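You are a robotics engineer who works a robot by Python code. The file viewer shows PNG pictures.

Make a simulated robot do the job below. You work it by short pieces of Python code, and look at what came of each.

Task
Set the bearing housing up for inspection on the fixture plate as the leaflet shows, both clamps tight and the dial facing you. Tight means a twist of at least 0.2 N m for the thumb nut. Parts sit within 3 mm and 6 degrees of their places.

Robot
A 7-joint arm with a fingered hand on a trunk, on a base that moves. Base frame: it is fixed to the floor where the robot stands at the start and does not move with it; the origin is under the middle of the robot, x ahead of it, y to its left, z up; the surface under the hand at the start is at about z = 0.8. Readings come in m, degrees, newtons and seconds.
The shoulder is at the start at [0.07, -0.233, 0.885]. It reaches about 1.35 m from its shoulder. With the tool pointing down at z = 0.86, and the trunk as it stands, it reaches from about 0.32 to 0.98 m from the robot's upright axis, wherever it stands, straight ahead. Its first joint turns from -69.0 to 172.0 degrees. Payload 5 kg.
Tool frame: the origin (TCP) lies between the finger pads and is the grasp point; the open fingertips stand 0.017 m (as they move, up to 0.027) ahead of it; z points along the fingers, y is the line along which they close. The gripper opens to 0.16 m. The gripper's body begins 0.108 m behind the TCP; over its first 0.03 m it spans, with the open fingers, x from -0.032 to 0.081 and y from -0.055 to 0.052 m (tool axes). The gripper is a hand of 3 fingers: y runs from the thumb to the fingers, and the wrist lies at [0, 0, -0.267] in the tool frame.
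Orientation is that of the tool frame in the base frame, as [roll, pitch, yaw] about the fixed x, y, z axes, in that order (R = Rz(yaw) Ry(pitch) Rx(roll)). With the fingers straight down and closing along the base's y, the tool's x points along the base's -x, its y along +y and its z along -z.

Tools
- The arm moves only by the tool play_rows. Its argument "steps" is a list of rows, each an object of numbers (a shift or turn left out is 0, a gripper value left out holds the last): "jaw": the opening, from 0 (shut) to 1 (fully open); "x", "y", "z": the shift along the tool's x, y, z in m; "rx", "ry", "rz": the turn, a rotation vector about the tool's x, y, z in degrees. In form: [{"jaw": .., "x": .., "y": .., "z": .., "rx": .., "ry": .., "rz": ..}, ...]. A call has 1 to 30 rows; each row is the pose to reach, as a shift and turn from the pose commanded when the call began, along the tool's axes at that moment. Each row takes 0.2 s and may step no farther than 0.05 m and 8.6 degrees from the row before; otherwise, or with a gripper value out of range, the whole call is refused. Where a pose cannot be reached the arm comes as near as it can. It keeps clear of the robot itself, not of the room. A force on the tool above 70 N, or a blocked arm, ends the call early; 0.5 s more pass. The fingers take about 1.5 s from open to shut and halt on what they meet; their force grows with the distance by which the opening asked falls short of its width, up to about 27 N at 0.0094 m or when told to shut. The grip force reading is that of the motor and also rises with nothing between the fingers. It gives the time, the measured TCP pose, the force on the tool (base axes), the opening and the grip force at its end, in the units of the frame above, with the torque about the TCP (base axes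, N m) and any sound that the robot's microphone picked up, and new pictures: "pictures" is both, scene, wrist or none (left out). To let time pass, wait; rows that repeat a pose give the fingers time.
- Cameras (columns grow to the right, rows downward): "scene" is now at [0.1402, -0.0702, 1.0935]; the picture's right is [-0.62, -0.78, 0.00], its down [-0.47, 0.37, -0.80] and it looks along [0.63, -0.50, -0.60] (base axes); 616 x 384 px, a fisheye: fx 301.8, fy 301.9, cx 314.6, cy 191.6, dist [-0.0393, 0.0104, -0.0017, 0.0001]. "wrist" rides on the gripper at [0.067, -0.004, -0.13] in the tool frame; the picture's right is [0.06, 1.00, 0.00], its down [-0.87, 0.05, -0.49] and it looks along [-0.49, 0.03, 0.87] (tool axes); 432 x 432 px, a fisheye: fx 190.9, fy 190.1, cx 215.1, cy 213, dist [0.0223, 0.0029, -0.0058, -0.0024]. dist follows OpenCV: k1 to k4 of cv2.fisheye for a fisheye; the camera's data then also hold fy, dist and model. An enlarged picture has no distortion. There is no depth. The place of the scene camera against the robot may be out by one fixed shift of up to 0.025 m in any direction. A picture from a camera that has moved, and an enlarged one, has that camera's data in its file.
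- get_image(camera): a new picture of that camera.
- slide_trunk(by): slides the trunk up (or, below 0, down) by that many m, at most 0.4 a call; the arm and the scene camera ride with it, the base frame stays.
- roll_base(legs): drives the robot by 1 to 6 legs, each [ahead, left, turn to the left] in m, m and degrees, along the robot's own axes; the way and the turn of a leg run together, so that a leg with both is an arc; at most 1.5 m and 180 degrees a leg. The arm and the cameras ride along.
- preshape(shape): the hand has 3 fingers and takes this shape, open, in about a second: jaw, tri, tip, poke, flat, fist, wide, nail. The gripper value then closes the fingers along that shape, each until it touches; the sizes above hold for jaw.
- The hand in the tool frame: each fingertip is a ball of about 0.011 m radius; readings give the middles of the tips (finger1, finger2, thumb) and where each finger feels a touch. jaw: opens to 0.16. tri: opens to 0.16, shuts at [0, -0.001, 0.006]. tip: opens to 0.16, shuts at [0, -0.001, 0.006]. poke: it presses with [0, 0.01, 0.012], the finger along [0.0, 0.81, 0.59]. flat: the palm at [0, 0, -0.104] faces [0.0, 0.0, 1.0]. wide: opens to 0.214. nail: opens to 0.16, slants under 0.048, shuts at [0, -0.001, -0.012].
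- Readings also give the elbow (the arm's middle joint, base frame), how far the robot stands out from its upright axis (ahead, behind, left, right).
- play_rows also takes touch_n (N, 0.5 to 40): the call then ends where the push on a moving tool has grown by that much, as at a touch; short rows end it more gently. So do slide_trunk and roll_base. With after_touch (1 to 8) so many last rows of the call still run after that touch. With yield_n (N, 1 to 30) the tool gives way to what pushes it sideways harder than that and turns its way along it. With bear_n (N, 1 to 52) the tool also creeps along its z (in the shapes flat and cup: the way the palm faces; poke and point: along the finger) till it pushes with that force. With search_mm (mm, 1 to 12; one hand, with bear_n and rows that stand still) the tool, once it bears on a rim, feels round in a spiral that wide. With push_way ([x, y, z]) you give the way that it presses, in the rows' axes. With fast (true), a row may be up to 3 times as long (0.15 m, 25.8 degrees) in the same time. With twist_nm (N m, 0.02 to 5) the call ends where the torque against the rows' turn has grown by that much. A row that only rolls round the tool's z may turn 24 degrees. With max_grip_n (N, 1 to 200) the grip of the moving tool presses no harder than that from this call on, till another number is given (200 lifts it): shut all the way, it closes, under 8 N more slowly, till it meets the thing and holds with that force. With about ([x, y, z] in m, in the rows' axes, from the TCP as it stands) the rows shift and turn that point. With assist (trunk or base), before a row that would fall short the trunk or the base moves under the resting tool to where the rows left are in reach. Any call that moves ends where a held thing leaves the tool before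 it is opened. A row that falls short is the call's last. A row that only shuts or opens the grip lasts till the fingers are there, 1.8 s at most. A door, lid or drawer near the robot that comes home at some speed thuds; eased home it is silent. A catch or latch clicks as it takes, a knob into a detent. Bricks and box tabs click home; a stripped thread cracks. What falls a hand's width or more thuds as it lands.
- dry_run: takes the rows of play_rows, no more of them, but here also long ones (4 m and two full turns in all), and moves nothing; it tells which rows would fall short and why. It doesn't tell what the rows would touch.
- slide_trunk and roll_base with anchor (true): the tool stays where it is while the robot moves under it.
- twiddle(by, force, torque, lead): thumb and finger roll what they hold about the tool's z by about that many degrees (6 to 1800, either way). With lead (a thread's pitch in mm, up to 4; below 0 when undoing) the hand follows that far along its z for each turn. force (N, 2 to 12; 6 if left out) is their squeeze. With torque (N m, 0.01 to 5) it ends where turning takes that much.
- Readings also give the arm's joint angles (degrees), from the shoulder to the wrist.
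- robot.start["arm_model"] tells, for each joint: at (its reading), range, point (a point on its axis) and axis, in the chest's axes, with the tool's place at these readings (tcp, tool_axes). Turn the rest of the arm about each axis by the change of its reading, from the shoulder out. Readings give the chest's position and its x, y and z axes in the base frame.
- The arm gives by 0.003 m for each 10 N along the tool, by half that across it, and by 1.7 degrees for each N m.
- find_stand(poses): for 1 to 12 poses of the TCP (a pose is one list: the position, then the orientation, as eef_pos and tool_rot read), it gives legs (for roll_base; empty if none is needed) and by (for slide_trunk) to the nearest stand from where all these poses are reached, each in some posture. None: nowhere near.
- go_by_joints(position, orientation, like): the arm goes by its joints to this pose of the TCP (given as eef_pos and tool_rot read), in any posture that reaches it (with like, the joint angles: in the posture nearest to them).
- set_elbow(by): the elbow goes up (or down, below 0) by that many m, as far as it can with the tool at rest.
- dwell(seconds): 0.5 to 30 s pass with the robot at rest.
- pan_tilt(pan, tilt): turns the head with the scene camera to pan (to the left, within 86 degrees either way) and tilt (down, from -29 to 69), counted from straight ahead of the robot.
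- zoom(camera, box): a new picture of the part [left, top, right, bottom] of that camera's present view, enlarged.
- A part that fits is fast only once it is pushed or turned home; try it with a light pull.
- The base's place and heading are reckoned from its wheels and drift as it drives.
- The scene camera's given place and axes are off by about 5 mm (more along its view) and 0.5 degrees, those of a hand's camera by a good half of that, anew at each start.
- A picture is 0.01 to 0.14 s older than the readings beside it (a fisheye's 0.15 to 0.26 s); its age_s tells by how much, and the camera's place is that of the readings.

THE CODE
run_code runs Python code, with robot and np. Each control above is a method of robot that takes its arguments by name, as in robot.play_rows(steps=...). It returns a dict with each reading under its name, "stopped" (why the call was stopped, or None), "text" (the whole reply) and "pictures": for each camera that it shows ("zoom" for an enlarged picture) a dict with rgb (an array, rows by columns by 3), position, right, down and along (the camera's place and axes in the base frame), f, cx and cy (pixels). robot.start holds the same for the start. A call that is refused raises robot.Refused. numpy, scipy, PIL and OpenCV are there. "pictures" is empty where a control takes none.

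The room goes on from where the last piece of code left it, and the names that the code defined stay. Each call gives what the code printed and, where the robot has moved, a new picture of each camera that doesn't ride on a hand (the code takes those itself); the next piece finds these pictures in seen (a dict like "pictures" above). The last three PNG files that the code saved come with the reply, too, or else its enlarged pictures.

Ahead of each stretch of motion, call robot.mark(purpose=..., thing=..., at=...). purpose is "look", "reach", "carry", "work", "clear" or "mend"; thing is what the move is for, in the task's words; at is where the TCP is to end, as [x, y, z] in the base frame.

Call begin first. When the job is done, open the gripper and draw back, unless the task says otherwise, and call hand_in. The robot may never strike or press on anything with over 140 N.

Request:
begin()

```text
The code runs in /workdir/runs/start0.
time: 0.0
eef_pos: [0.6934, 0.0002, 1.1263]
tool_rot: [-179.9, -0.1, -180.0]
ft_force: [0.4, -0.7, 0.0]
wrist_torque: [0.01, 0.01, 0.04]
gripper_width: 0.1599
finger_force: 0.0
shape: jaw
fingertips: [[0.0151, 0.0898, 0.0064], [-0.0148, 0.0908, 0.0075], [0.0001, -0.0917, 0.0051]]
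joint angles: [158.3, 1.2, -135.4, 76.7, -83.7, 73.9, 48.8]
elbow: [0.3003, -0.2176, 1.3928]
trunk travel left (down, up): [-0.275, 0.665]
robot x, y, heading: [-0.0018, 0.0001, -0.2]
stands out: [0.754, 0.28, 0.28, 0.321]
chest position: [0.0022, -0.0022, 0.8841]
chest axes: [[1.0, 0.0, -0.0035], [0.0, 1.0, 0.0016], [0.0035, -0.0016, 1.0]]
head pan, tilt: [-38.4, 36.5]
at 0 s; pictures: scene
```

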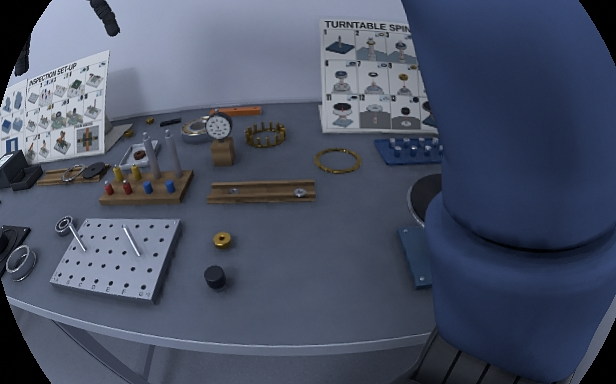

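```python
print(robot.start.keys())
print(robot.start["text"])
print(robot.start["arm_model"])
r=robot.get_image(camera="wrist")
from PIL import Image
Image.fromarray(r["pictures"]["wrist"]["rgb"]).resize((864,864),Image.LANCZOS).save("w.png")
z=robot.zoom(camera="scene",box=[0,40,130,170])
Image.fromarray(z["pictures"]["zoom"]["rgb"]).save("z1.png")
print({k:v for k,v in z["pictures"]["zoom"].items() if k!="rgb"}, z["pictures"]["zoom"]["rgb"].shape)
print({k:v for k,v in r["pictures"]["wrist"].items() if k!="rgb"})
```

```text
dict_keys(['stopped', 'text', 'time', 'eef_pos', 'tool_rot', 'ft_force', 'wrist_torque', 'gripper_width', 'finger_force', 'shape', 'fingertips', 'joint angles', 'elbow', 'trunk travel left (down, up)', 'robot x, y, heading', 'stands out', 'chest position', 'chest axes', 'head pan, tilt', 'pictures', 'arm_model'])
time: 0.0
eef_pos: [0.6934, 0.0002, 1.1263]
tool_rot: [-179.9, -0.1, -180.0]
ft_force: [0.4, -0.7, 0.0]
wrist_torque: [0.01, 0.01, 0.04]
gripper_width: 0.1599
finger_force: 0.0
shape: jaw
fingertips: [[0.0151, 0.0898, 0.0064], [-0.0148, 0.0908, 0.0075], [0.0001, -0.0917, 0.0051]]
joint angles: [158.3, 1.2, -135.4, 76.7, -83.7, 73.9, 48.8]
elbow: [0.3003, -0.2176, 1.3928]
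trunk travel left (down, up): [-0.275, 0.665]
robot x, y, heading: [-0.0018, 0.0001, -0.2]
stands out: [0.754, 0.28, 0.28, 0.321]
chest position: [0.0022, -0.0022, 0.8841]
chest axes: [[1.0, 0.0, -0.0035], [0.0, 1.0, 0.0016], [0.0035, -0.0016, 1.0]]
head pan, tilt: [-38.4, 36.5]
{'at': [158.34, 1.17, -135.35, 76.71, -83.73, 73.93, 48.85], 'range': [[-66.0, 170.0], [-23.0, 147.0], [-147.0, 147.0], [2.0, 144.0], [-84.0, 84.0], [-115.0, 115.0], [-172.0, 172.0]], 'point': [[0.0669, -0.1438, 0.001], [0.0669, -0.2318, 0.0011], [0.1285, -0.2349, 0.1579], [0.2975, -0.2159, 0.5144], [0.6163, 0.0654, 0.539], [0.6846, 0.0057, 0.5134], [0.6849, 0.0056, 0.4584]], 'axis': [[0.0, -1.0, 0.0016], [0.9307, -0.0006, -0.3658], [0.3658, -0.0189, 0.9305], [-0.6487, 0.7117, 0.2694], [0.2026, -0.1798, 0.9626], [0.6583, 0.7528, 0.002], [0.0059, -0.0025, -1.0]], 'slides': [False, False, False, False, False, False, False], 'tcp': [0.6862, 0.005, 0.2467], 'tool_axes': [[-1.0, 0.0003, -0.0059], [0.0003, 1.0, -0.0025], [0.0059, -0.0025, -1.0]]}
{'position': array([ 0.1402, -0.0702,  1.0935]), 'right': array([-0.6212, -0.7836,  0.0009]), 'down': array([-0.469 ,  0.3709, -0.8015]), 'along': array([ 0.6278, -0.4984, -0.5979]), 'f': 298.9, 'cx': 640.8, 'cy': 640.8, 'age_s': 0.184} (616, 616, 3)
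{'position': array([ 0.6273, -0.0041,  1.2553]), 'right': array([-0.0617,  0.9981,  0.    ]), 'down': array([0.8696, 0.0537, 0.4907]), 'along': array([ 0.4898,  0.0303, -0.8713]), 'f': 190.9, 'cx': 215.1, 'cy': 213.0, 'fy': 190.1, 'dist': array([ 0.0223,  0.0029, -0.0058, -0.0024]), 'model': 'fisheye', 'age_s': 0.205}
at 0 s; pictures: w.png, z1.png
```

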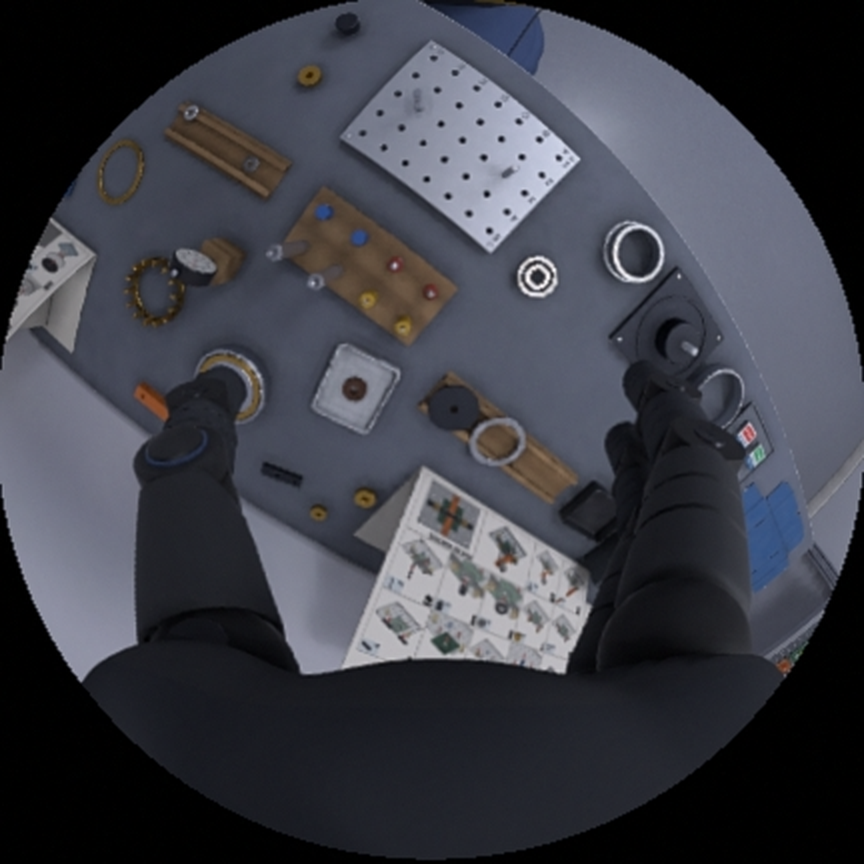

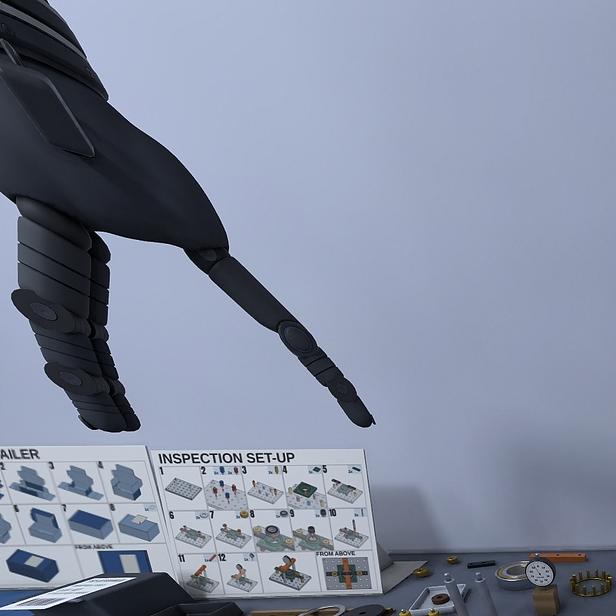

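```python
def zm(cam,box,name=None,scale=1):
    z=robot.zoom(camera=cam,box=box)
    p=z["pictures"]["zoom"]
    im=Image.fromarray(p["rgb"])
    if scale!=1: im=im.resize((int(im.width*scale),int(im.height*scale)),Image.LANCZOS)
    if name: im.save(name)
    return p
p=zm("scene",[20,55,115,165],"z1.png",1.5)
print({k:v for k,v in p.items() if k!="rgb"},p["rgb"].shape)
p=zm("wrist",[170,225,310,340],"z2.png",2)
print({k:v for k,v in p.items() if k!="rgb"},p["rgb"].shape)
```

```text
{'position': array([ 0.1402, -0.0702,  1.0935]), 'right': array([-0.6212, -0.7836,  0.0009]), 'down': array([-0.469 ,  0.3709, -0.8015]), 'along': array([ 0.6278, -0.4984, -0.5979]), 'f': 583.0, 'cx': 1081.3, 'cy': 589.4, 'age_s': 0.184} (616, 616, 3)
{'position': array([ 0.6273, -0.0041,  1.2553]), 'right': array([-0.0617,  0.9981,  0.    ]), 'down': array([0.8696, 0.0537, 0.4907]), 'along': array([ 0.4898,  0.0303, -0.8713]), 'f': 468.1, 'cx': 131.6, 'cy': -0.8, 'age_s': 0.205} (432, 432, 3)
at 0 s; pictures: z1.png, z2.png
```

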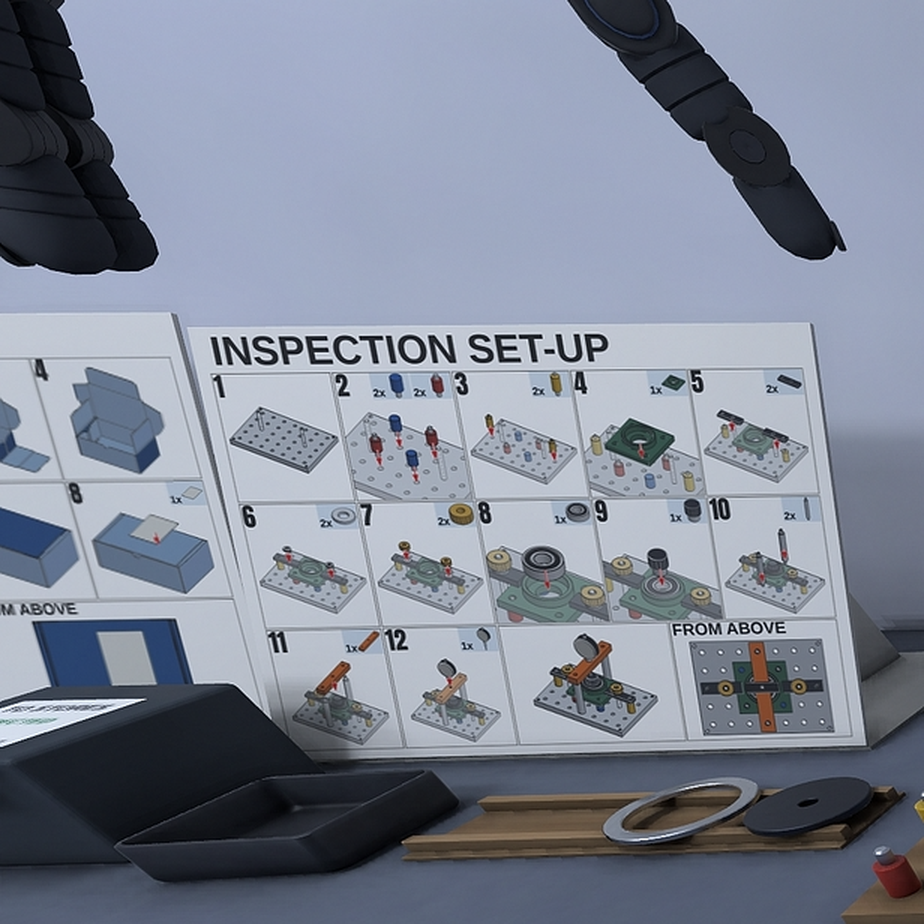

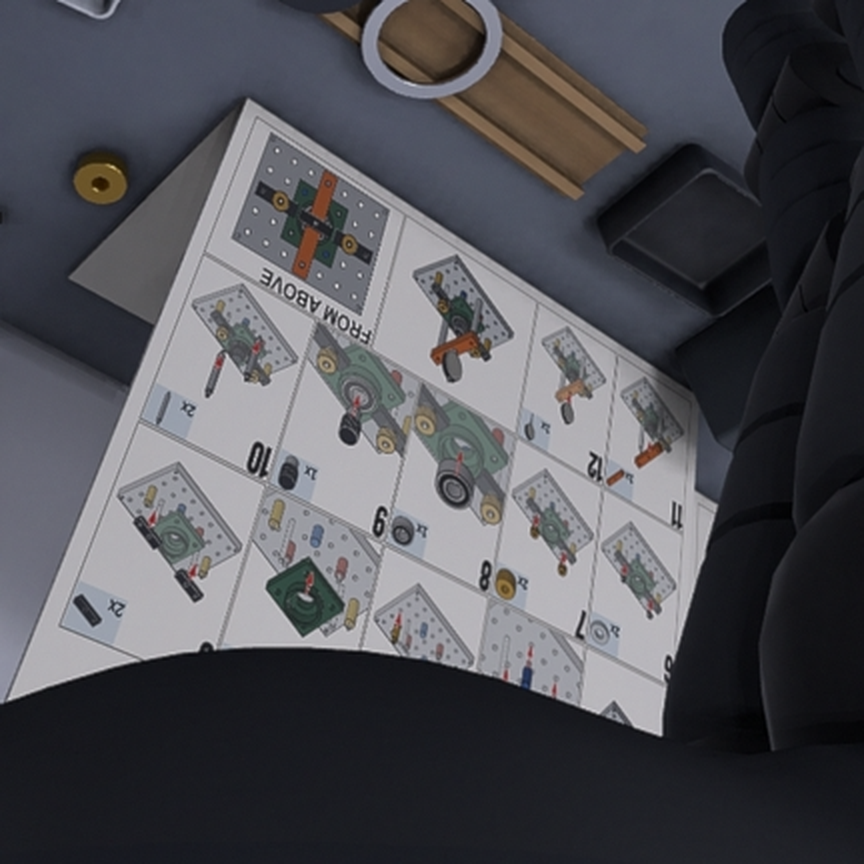

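```python
import cv2
S=robot.get_image(camera="scene")["pictures"]["scene"]
def proj(p,X):
    X=np.atleast_2d(np.array(X,float))
    d=X-p["position"]
    c=np.stack([d@p["right"],d@p["down"],d@p["along"]],1)
    if p.get("model")=="fisheye":
        r=np.hypot(c[:,0],c[:,1]); th=np.arctan2(r,c[:,2]); k=p["dist"]
        td=th*(1+k[0]*th**2+k[1]*th**4+k[2]*th**6+k[3]*th**8)
        s=td/np.maximum(r,1e-12)
        return np.stack([p["cx"]+p["f"]*c[:,0]*s,p["cy"]+p["fy"]*c[:,1]*s],1)
    return np.stack([p["cx"]+p["f"]*c[:,0]/c[:,2],p["cy"]+p.get("fy",p["f"])*c[:,1]/c[:,2]],1)
def ray(p,u,v):
    x=(u-p["cx"])/p["f"]; y=(v-p["cy"])/p.get("fy",p["f"])
    if p.get("model")=="fisheye":
        td=np.hypot(x,y); th=td;k=p["dist"]
        for i in range(20):
            f=th*(1+k[0]*th**2+k[1]*th**4+k[2]*th**6+k[3]*th**8)-td
            df=1+3*k[0]*th**2+5*k[1]*th**4+7*k[2]*th**6+9*k[3]*th**8
            th-=f/df
        s=np.sin(th)/max(td,1e-12)
        c=np.array([x*s,y*s,np.cos(th)])
    else:
        c=np.array([x,y,1.0]); c/=np.linalg.norm(c)
    d=c[0]*p["right"]+c[1]*p["down"]+c[2]*p["along"]
    return d/np.linalg.norm(d)
def hit(p,u,v,z):
    d=ray(p,u,v); t=(z-p["position"][2])/d[2]
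    return p["position"]+t*d
pz=zm("scene",[20,55,115,165])
def sub(pz,box,S,scale=1.5):
    # box in (scaled) zoom px -> box in original
    pts=[]
    for u,v in [(box[0],box[1]),(box[2],box[1]),(box[0],box[3]),(box[2],box[3])]:
        pts.append(proj(S,pz["position"]+ray(pz,u/scale,v/scale))[0])
    pts=np.array(pts)
    return pts
print(sub(pz,[210,370,460,500],S))
print(sub(pz,[460,370,830,500],S))
print(sub(pz,[660,620,860,750],S))
a=zm("scene",[30,76,66,112],"z1.png",1.6)
b=zm("scene",[62,66,106,110],"z2.png",1.6)
c=zm("scene",[68,120,104,156],"z3.png",1.6)
print(a["f"],b["f"],c["f"])
```

```text
[[ 28.25632883  87.29365339]
 [ 55.21207154  76.78206228]
 [ 23.6614599  112.41670353]
 [ 49.97469807 104.0811671 ]]
[[ 55.21207154  76.78206228]
 [110.78064667  59.22551078]
 [ 49.97469807 104.0811671 ]
 [104.92713769  89.85511549]]
[[ 72.79383487 125.17551214]
 [106.21320421 119.32889422]
 [ 69.96467043 157.47097731]
 [103.20892481 154.36685095]]
1354.4 1518.5 2220.2
at 0 s; pictures: z1.png, z2.png, z3.png
```

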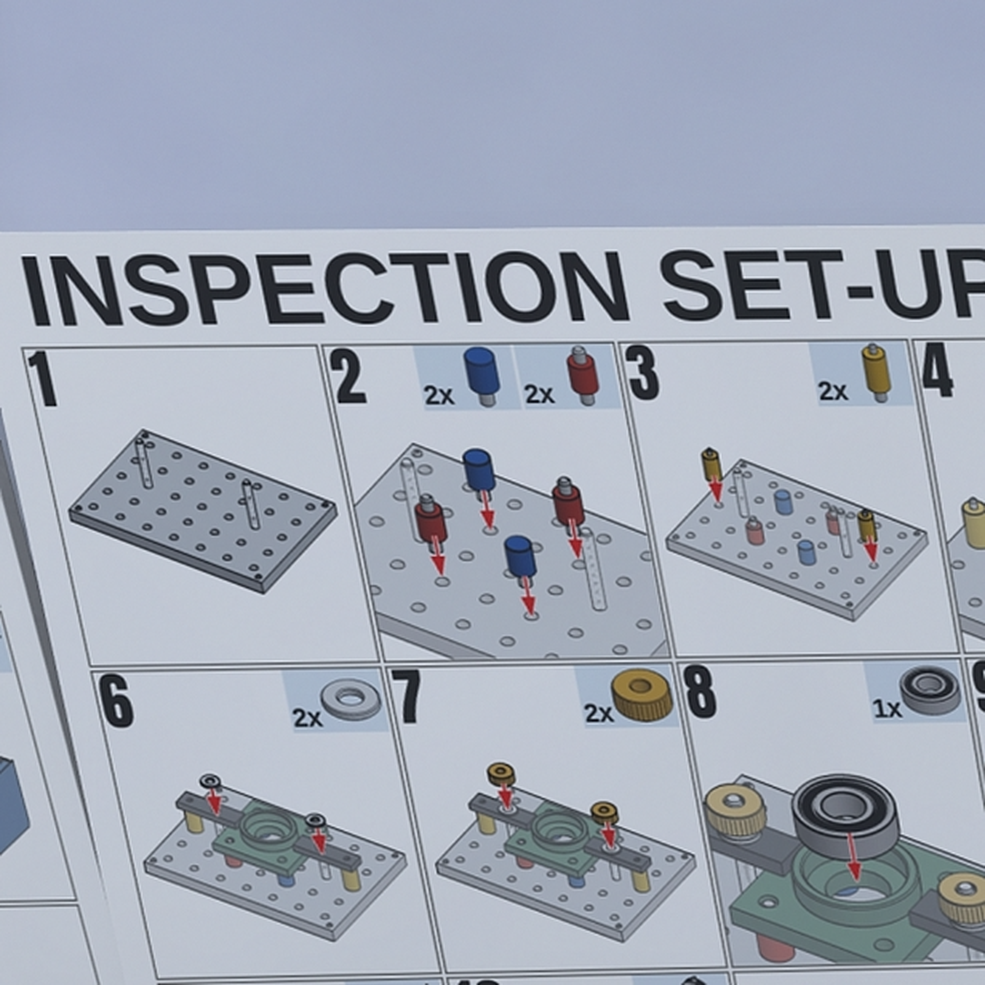

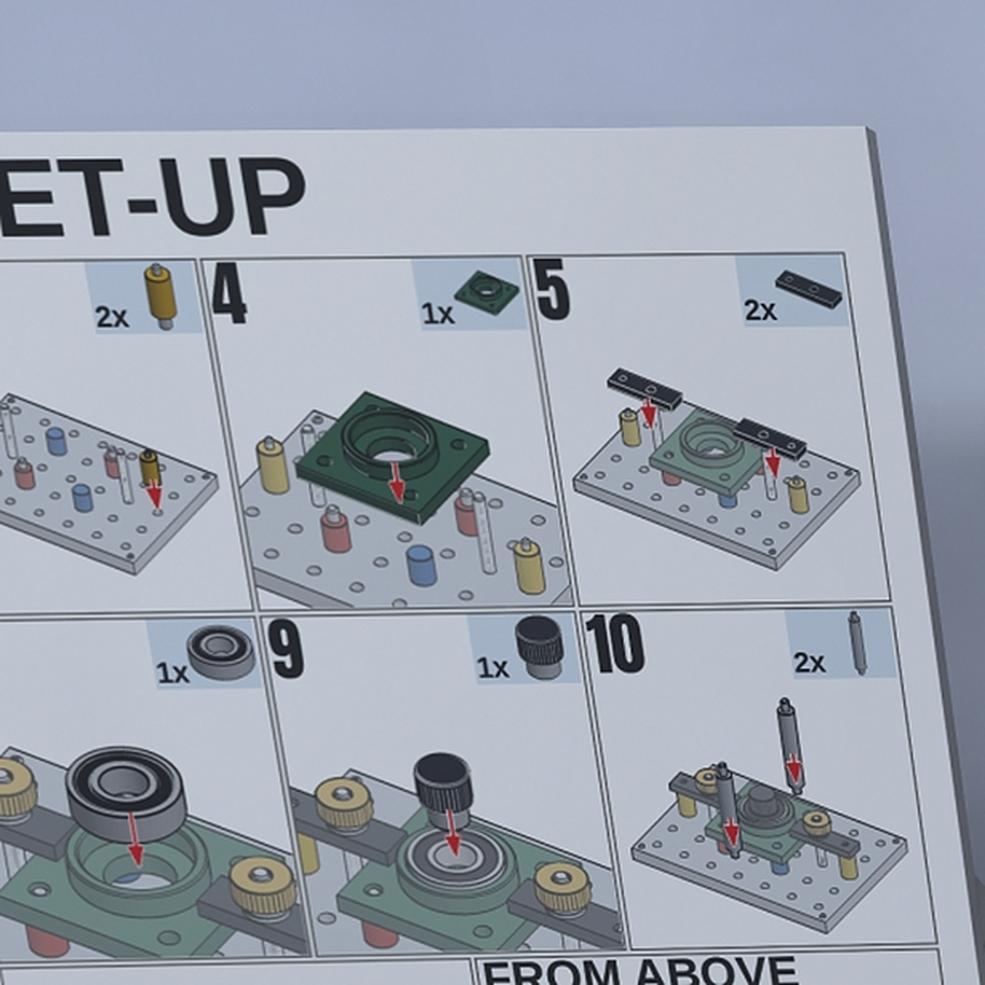

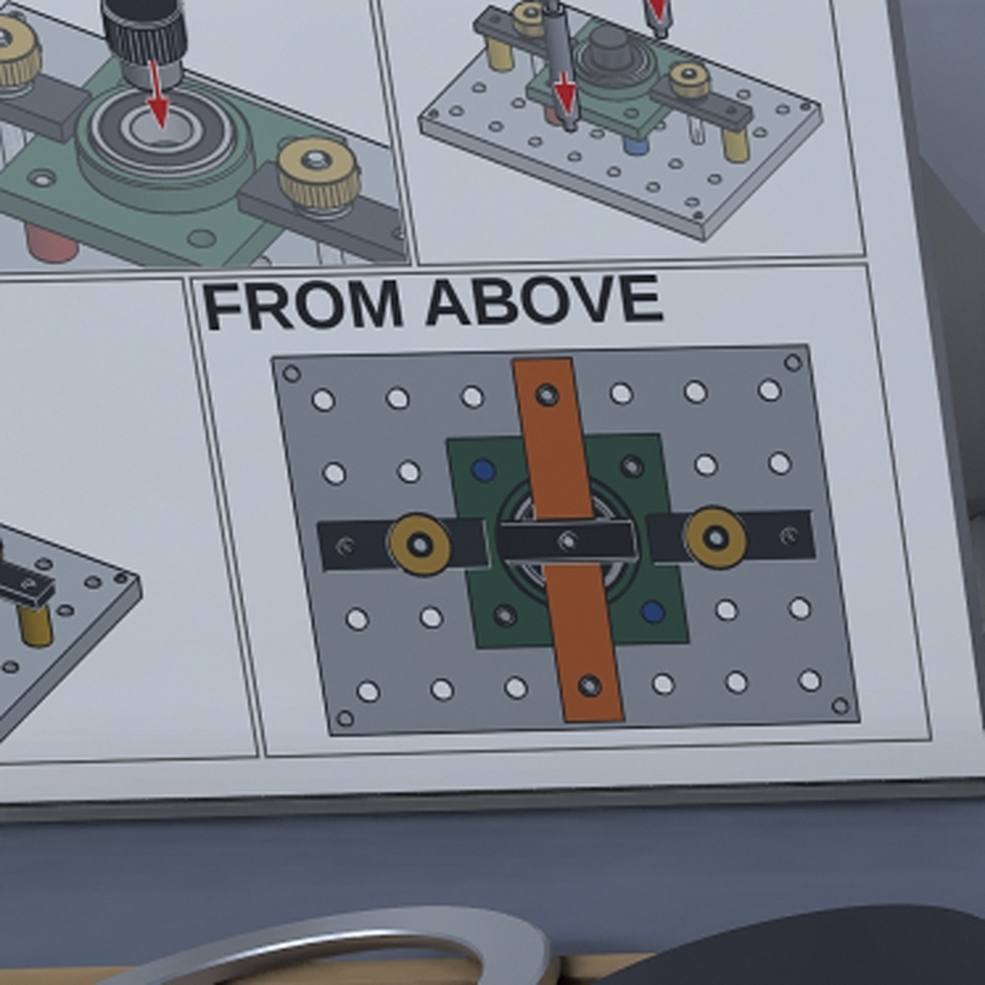

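```python
a=zm("scene",[24,130,50,160],"z1.png",1.6)
b=zm("scene",[44,125,74,158],"z2.png",1.6)
c=zm("scene",[40,130,260,310],"z3.png",1.6)
print(a["f"],b["f"],c["f"])
```

```text
1986.7 2127.8 466.0
at 0 s; pictures: z1.png, z2.png, z3.png
```

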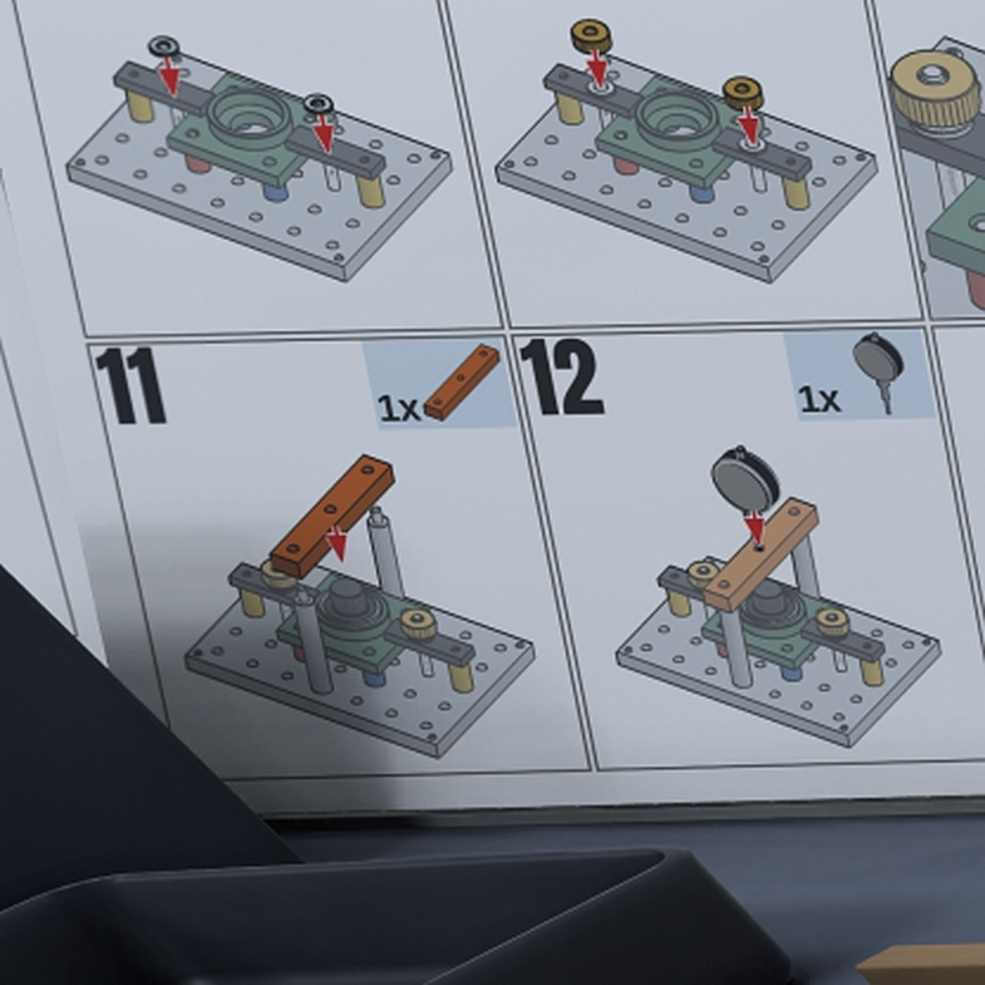

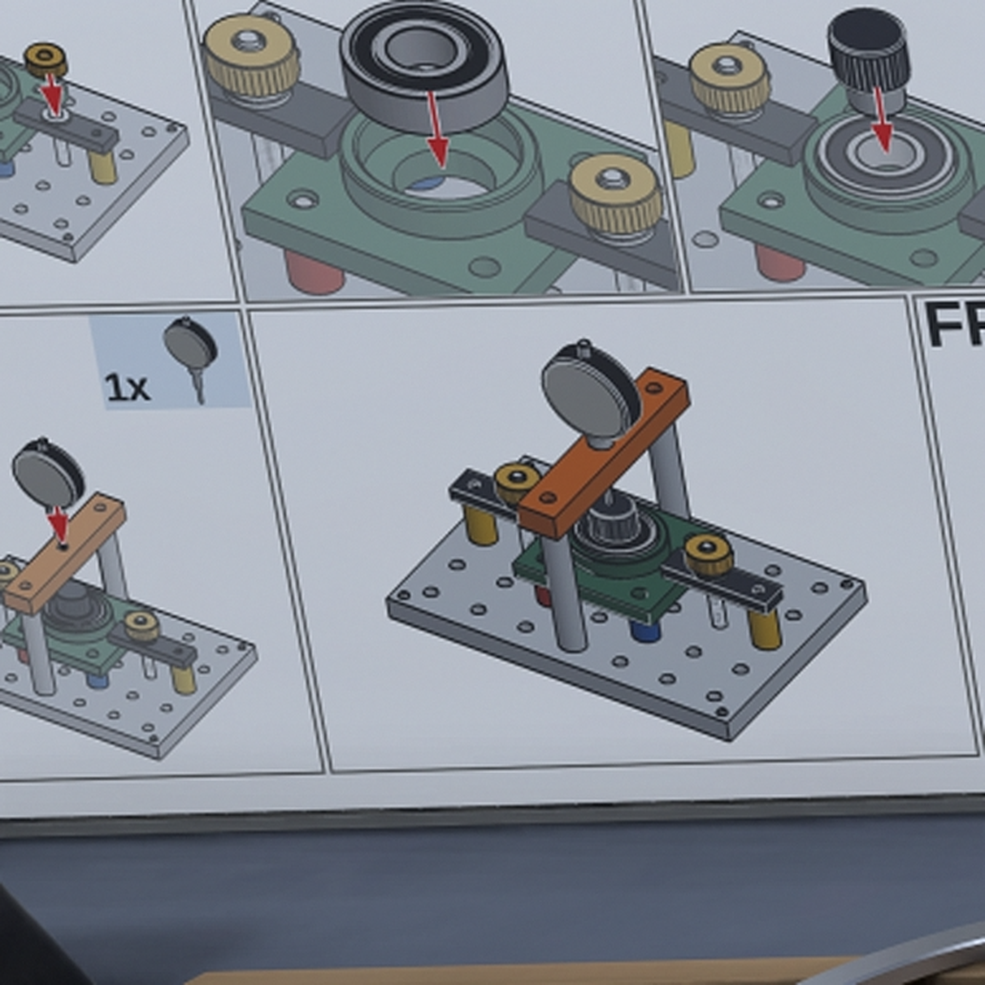

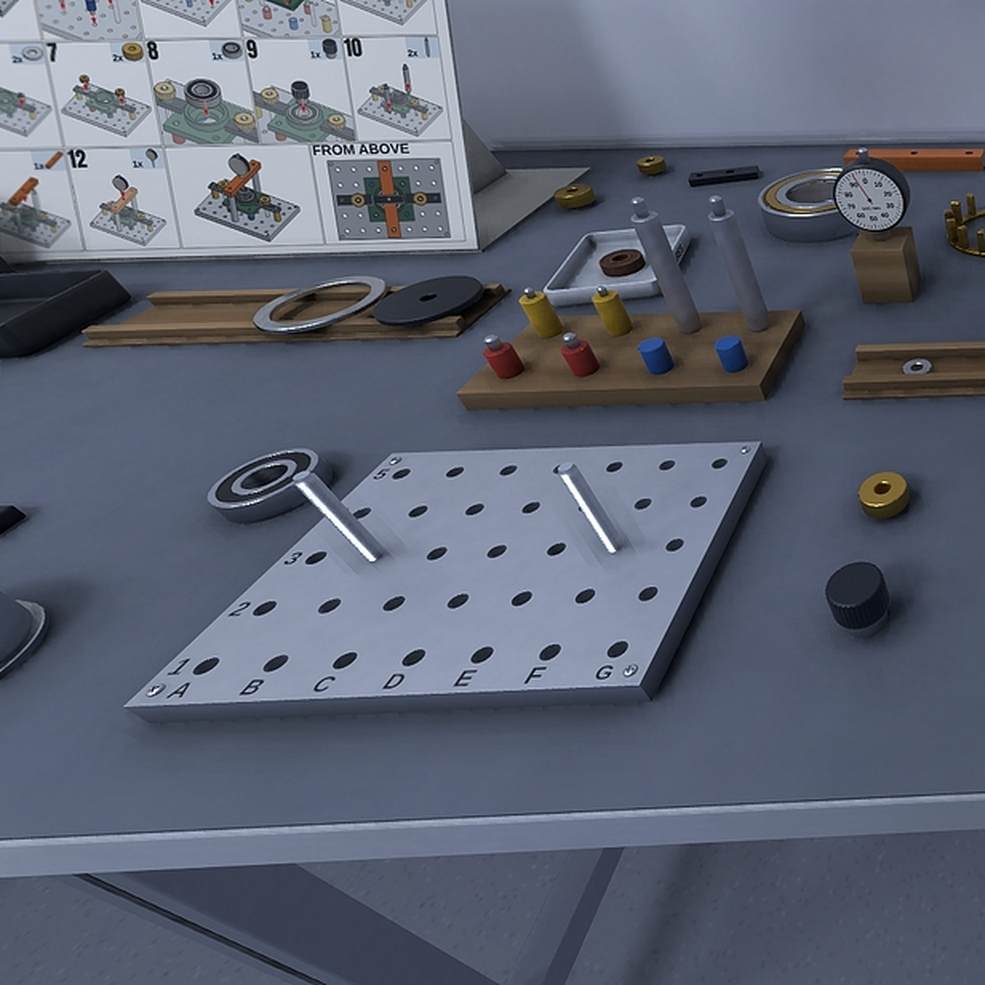

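```python
a=zm("scene",[110,90,290,200],"z1.png",1.6)
b=zm("scene",[280,60,460,290],"z2.png",1.6)
c=zm("wrist",[0,0,432,432],"z3.png",2)
print(a["f"],b["f"],c["f"])
```

```text
779.0 688.4 100.7
at 0 s; pictures: z1.png, z2.png, z3.png
```

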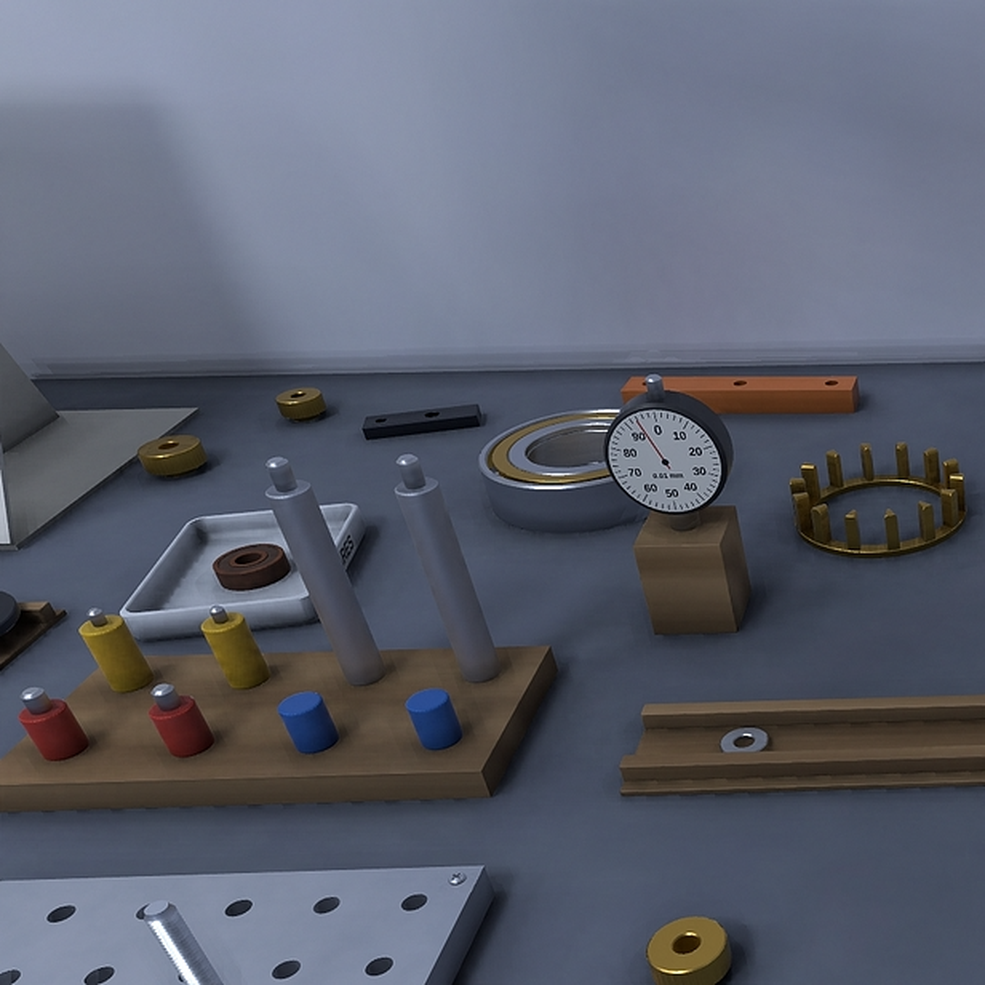

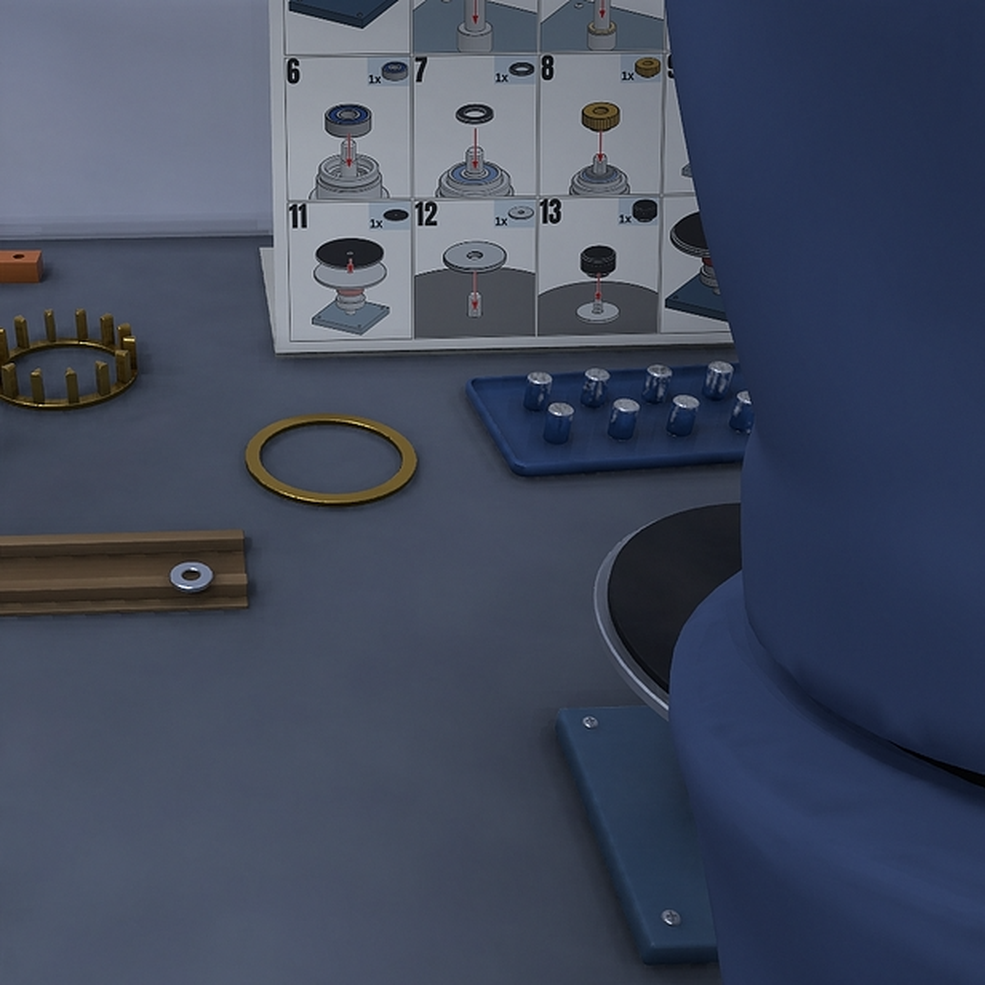

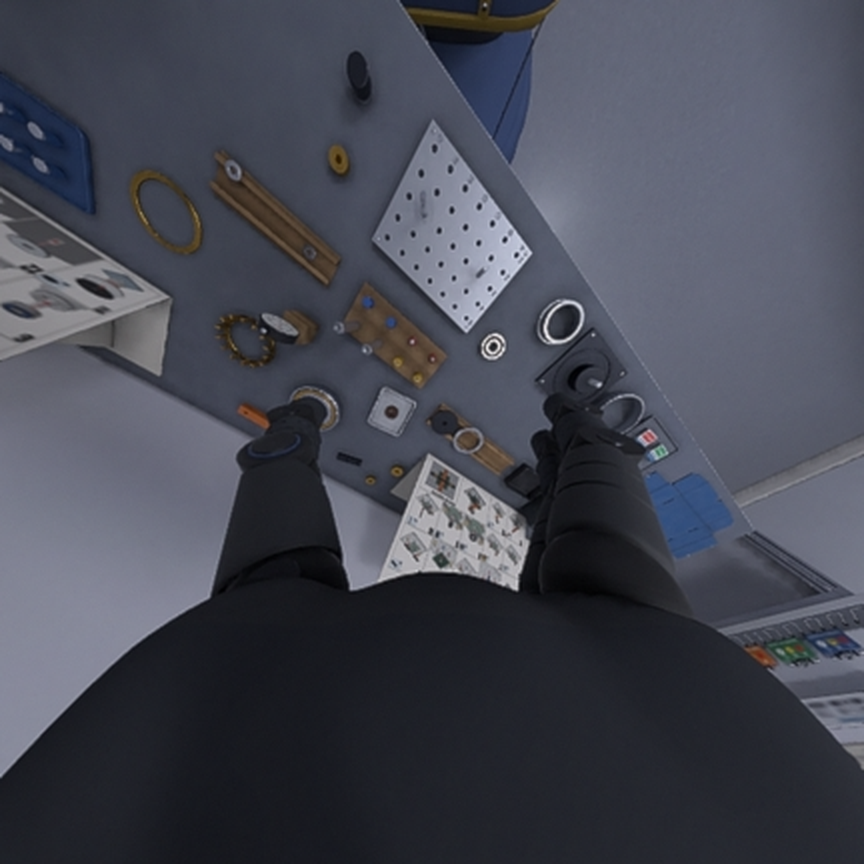

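```python
S0=S
W0=robot.get_image(camera="wrist")["pictures"]["wrist"]
robot.mark(purpose="look",thing="bearing housing and clamp parts on the bench",at=[0.6934,0.0002,1.1263])
r=robot.pan_tilt(pan=12,tilt=30)
print(r["text"])
S1=r["pictures"]["scene"]
Image.fromarray(S1["rgb"]).resize((1232,768),Image.LANCZOS).save("z1.png")
```

```text
time: 1.6
eef_pos: [0.6931, 0.0003, 1.1261]
tool_rot: [180.0, -0.1, -180.0]
ft_force: [0.6, -0.9, -0.4]
wrist_torque: [0.01, 0.0, 0.01]
gripper_width: 0.1599
finger_force: 0.0
shape: jaw
fingertips: [[0.0151, 0.0898, 0.0064], [-0.0148, 0.0908, 0.0075], [0.0001, -0.0917, 0.0051]]
joint angles: [158.3, 1.2, -135.3, 76.8, -83.7, 74.0, 48.9]
elbow: [0.2996, -0.2178, 1.3966]
trunk travel left (down, up): [-0.275, 0.665]
robot x, y, heading: [-0.0018, 0.0001, -0.2]
stands out: [0.754, 0.28, 0.28, 0.321]
chest position: [0.0022, -0.0021, 0.8841]
chest axes: [[1.0, 0.0, -0.0035], [0.0, 1.0, 0.0016], [0.0035, -0.0016, 1.0]]
head pan, tilt: [11.9, 30.0]
at 2 s; pictures: scene, z1.png
```

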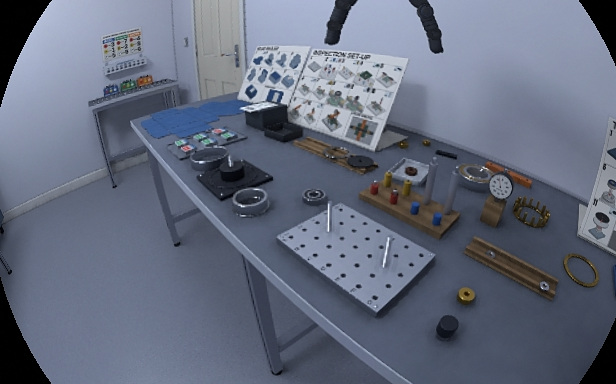

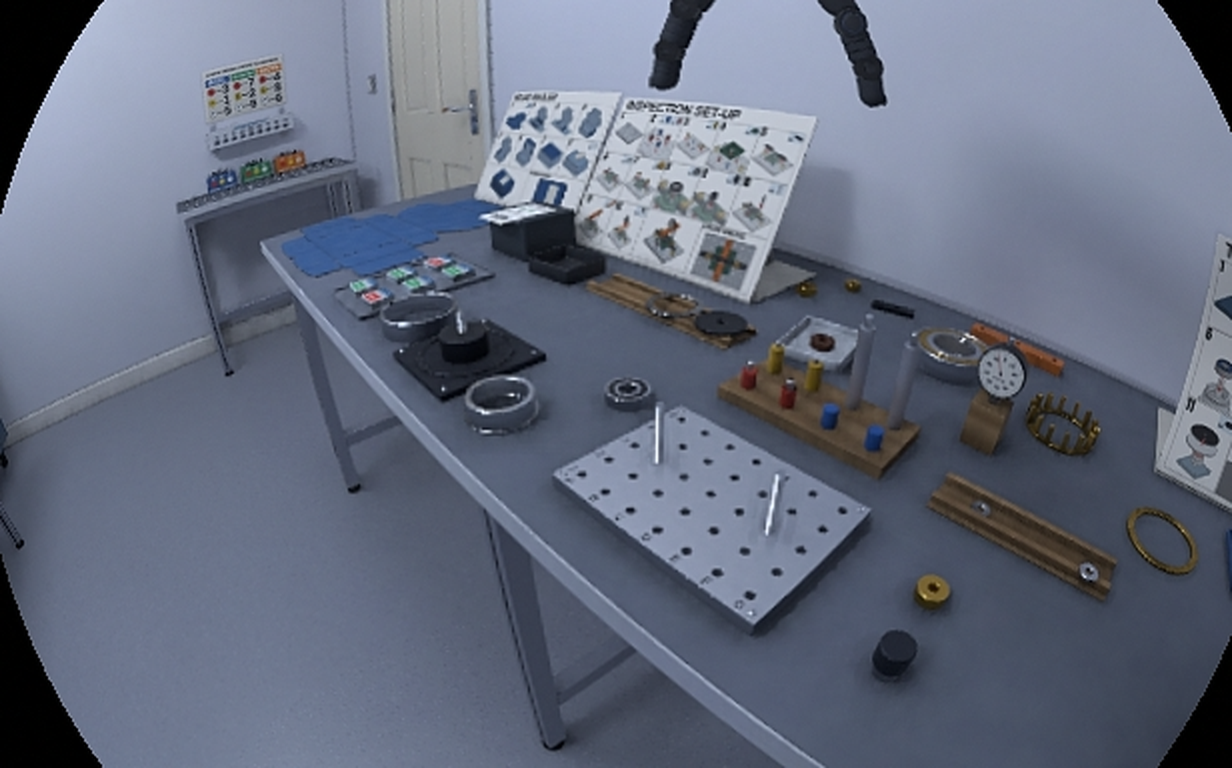

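```python
a=zm("scene",[140,90,320,230],"z1.png",1.6)
b=zm("scene",[370,120,480,200],"z2.png",1.6)
r=robot.pan_tilt(pan=-85,tilt=30)
S2=r["pictures"]["scene"]
print(r["head pan, tilt"])
```

```text
[-85.0, 30.0]
at 4 s; pictures: scene, z1.png, z2.png
```

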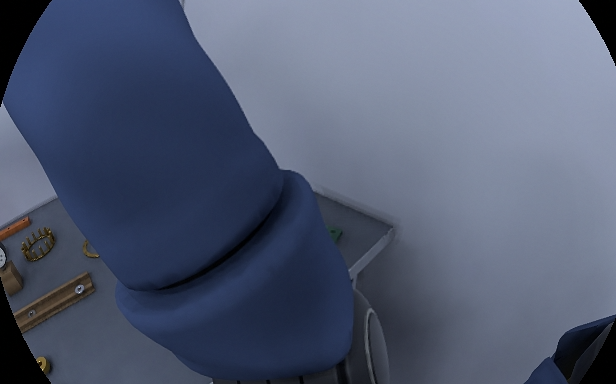

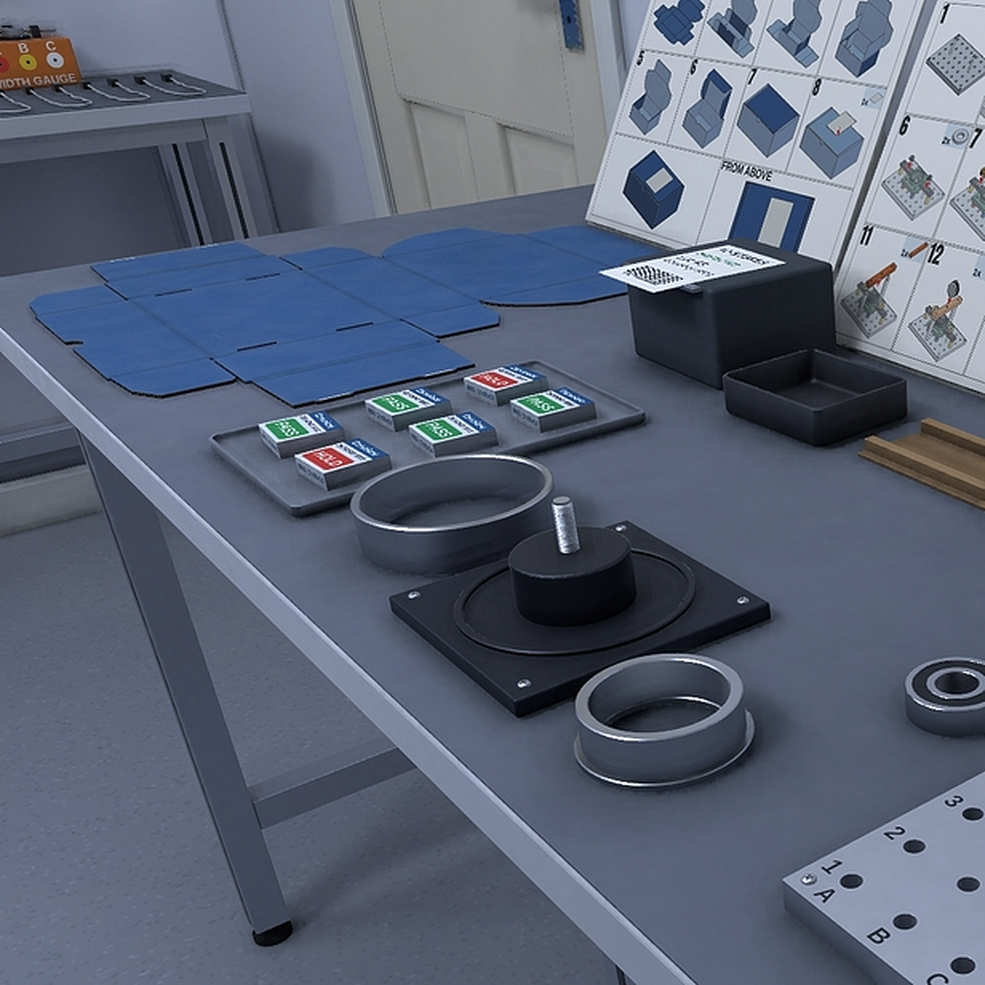

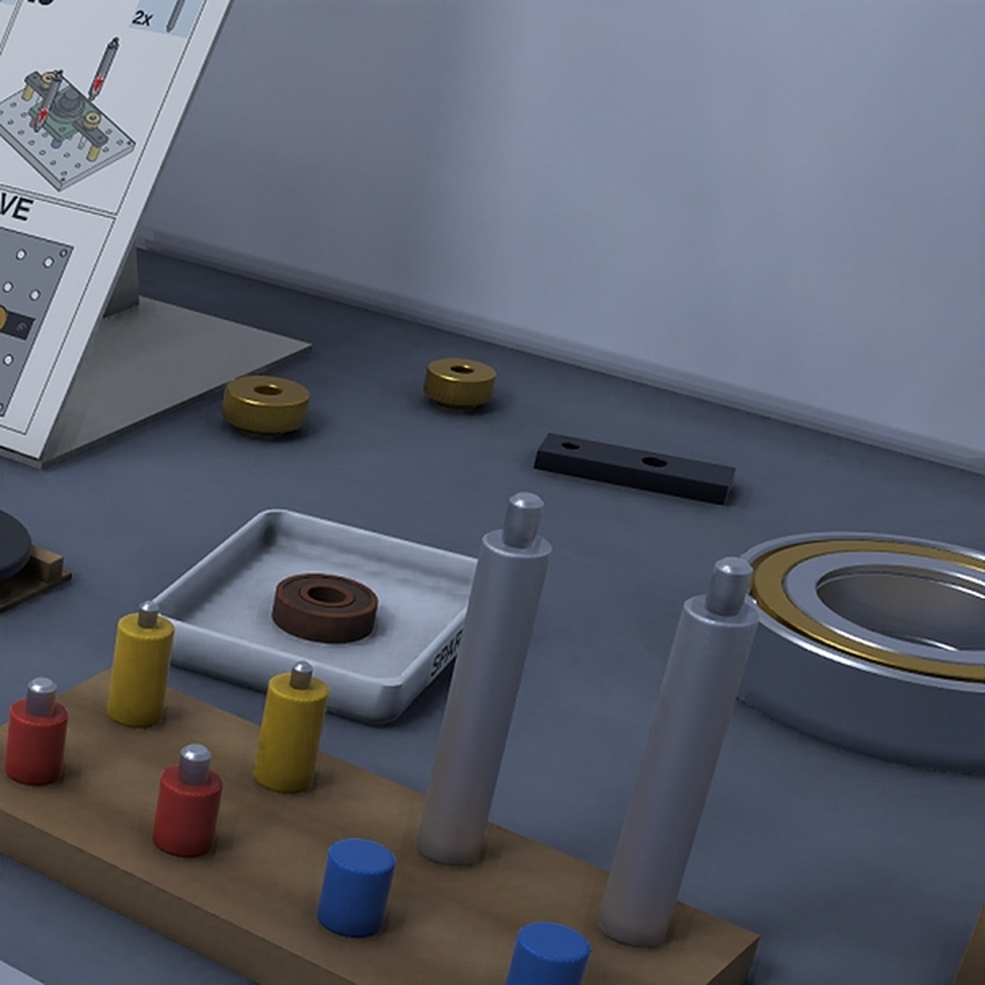

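```python
np.set_printoptions(precision=4,suppress=True,linewidth=150)
a=zm("scene",[300,170,410,290],"z1.png",1.6)
def tri(obs):
    A=np.zeros((3,3));b=np.zeros(3)
    for p,u,v in obs:
        d=ray(p,u,v);M=np.eye(3)-np.outer(d,d);A+=M;b+=M@p["position"]
    X=np.linalg.solve(A,b)
    res=[np.linalg.norm(np.cross(X-p["position"],ray(p,u,v))) for p,u,v in obs]
    return X,res
print("nut",tri([(S0,222.5,237.5),(W0,155,37),(S1,466,293.5)]))
print("bearing",tri([(S0,65,223),(W0,269,138),(S1,314.5,193.5)]))
for nm,(u,v) in dict(edge1=(60,316),edge2=(200,343),edge3=(400,345),back1=(150,108),back2=(300,103)).items(): print(nm,hit(S0,u,v,0.8))
for nm,(u,v) in dict(corner=(395,228),hous=(335,233),edge=(352,268),back=(320,193)).items(): print(nm,hit(S2,u,v,0.8))
for nm,(u,v) in dict(corner=(131,121),e=(410,384)).items(): print(nm,hit(S1,u,v,0.8))
print({k:v for k,v in S1.items() if k!='rgb'});print({k:v for k,v in S2.items() if k!='rgb'})
```

```text
nut (array([ 0.438 , -0.1418,  0.8086]), [np.float64(0.003622626892390035), np.float64(0.008343286974994034), np.float64(0.011305030778253709)])
bearing (array([0.6712, 0.1248, 0.7982]), [np.float64(0.008698898738233637), np.float64(0.0032216556440105622), np.float64(0.005968712842304896)])
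edge1 [0.4415 0.1304 0.8   ]
edge2 [ 0.3123 -0.0505  0.8   ]
edge3 [ 0.1821 -0.218   0.8   ]
back1 [ 1.1564 -0.1734  0.8   ]
back2 [ 0.8033 -0.5434  0.8   ]
corner [-0.0399 -0.5314  0.8   ]
hous [ 0.0637 -0.5106  0.8   ]
edge [ 0.0363 -0.4297  0.8   ]
back [ 0.0978 -0.6385  0.8   ]
corner [1.15   1.1085 0.8   ]
e [ 0.3048 -0.0516  0.8   ]
{'position': array([0.1666, 0.022 , 1.1063]), 'right': array([ 0.2068, -0.9784, -0.0023]), 'down': array([-0.4923, -0.102 , -0.8644]), 'along': array([ 0.8455,  0.1799, -0.5027]), 'f': 301.8, 'cx': 314.6, 'cy': 191.6, 'fy': 301.9, 'dist': array([-0.0393,  0.0104, -0.0017,  0.0001]), 'model': 'fisheye', 'age_s': 0.179}
{'position': array([ 0.0639, -0.1165,  1.1065]), 'right': array([-0.9962, -0.0873,  0.0033]), 'down': array([-0.0467,  0.4996, -0.865 ]), 'along': array([ 0.0739, -0.8619, -0.5017]), 'f': 301.8, 'cx': 314.6, 'cy': 191.6, 'fy': 301.9, 'dist': array([-0.0393,  0.0104, -0.0017,  0.0001]), 'model': 'fisheye', 'age_s': 0.183}
at 4 s; pictures: z1.png
```

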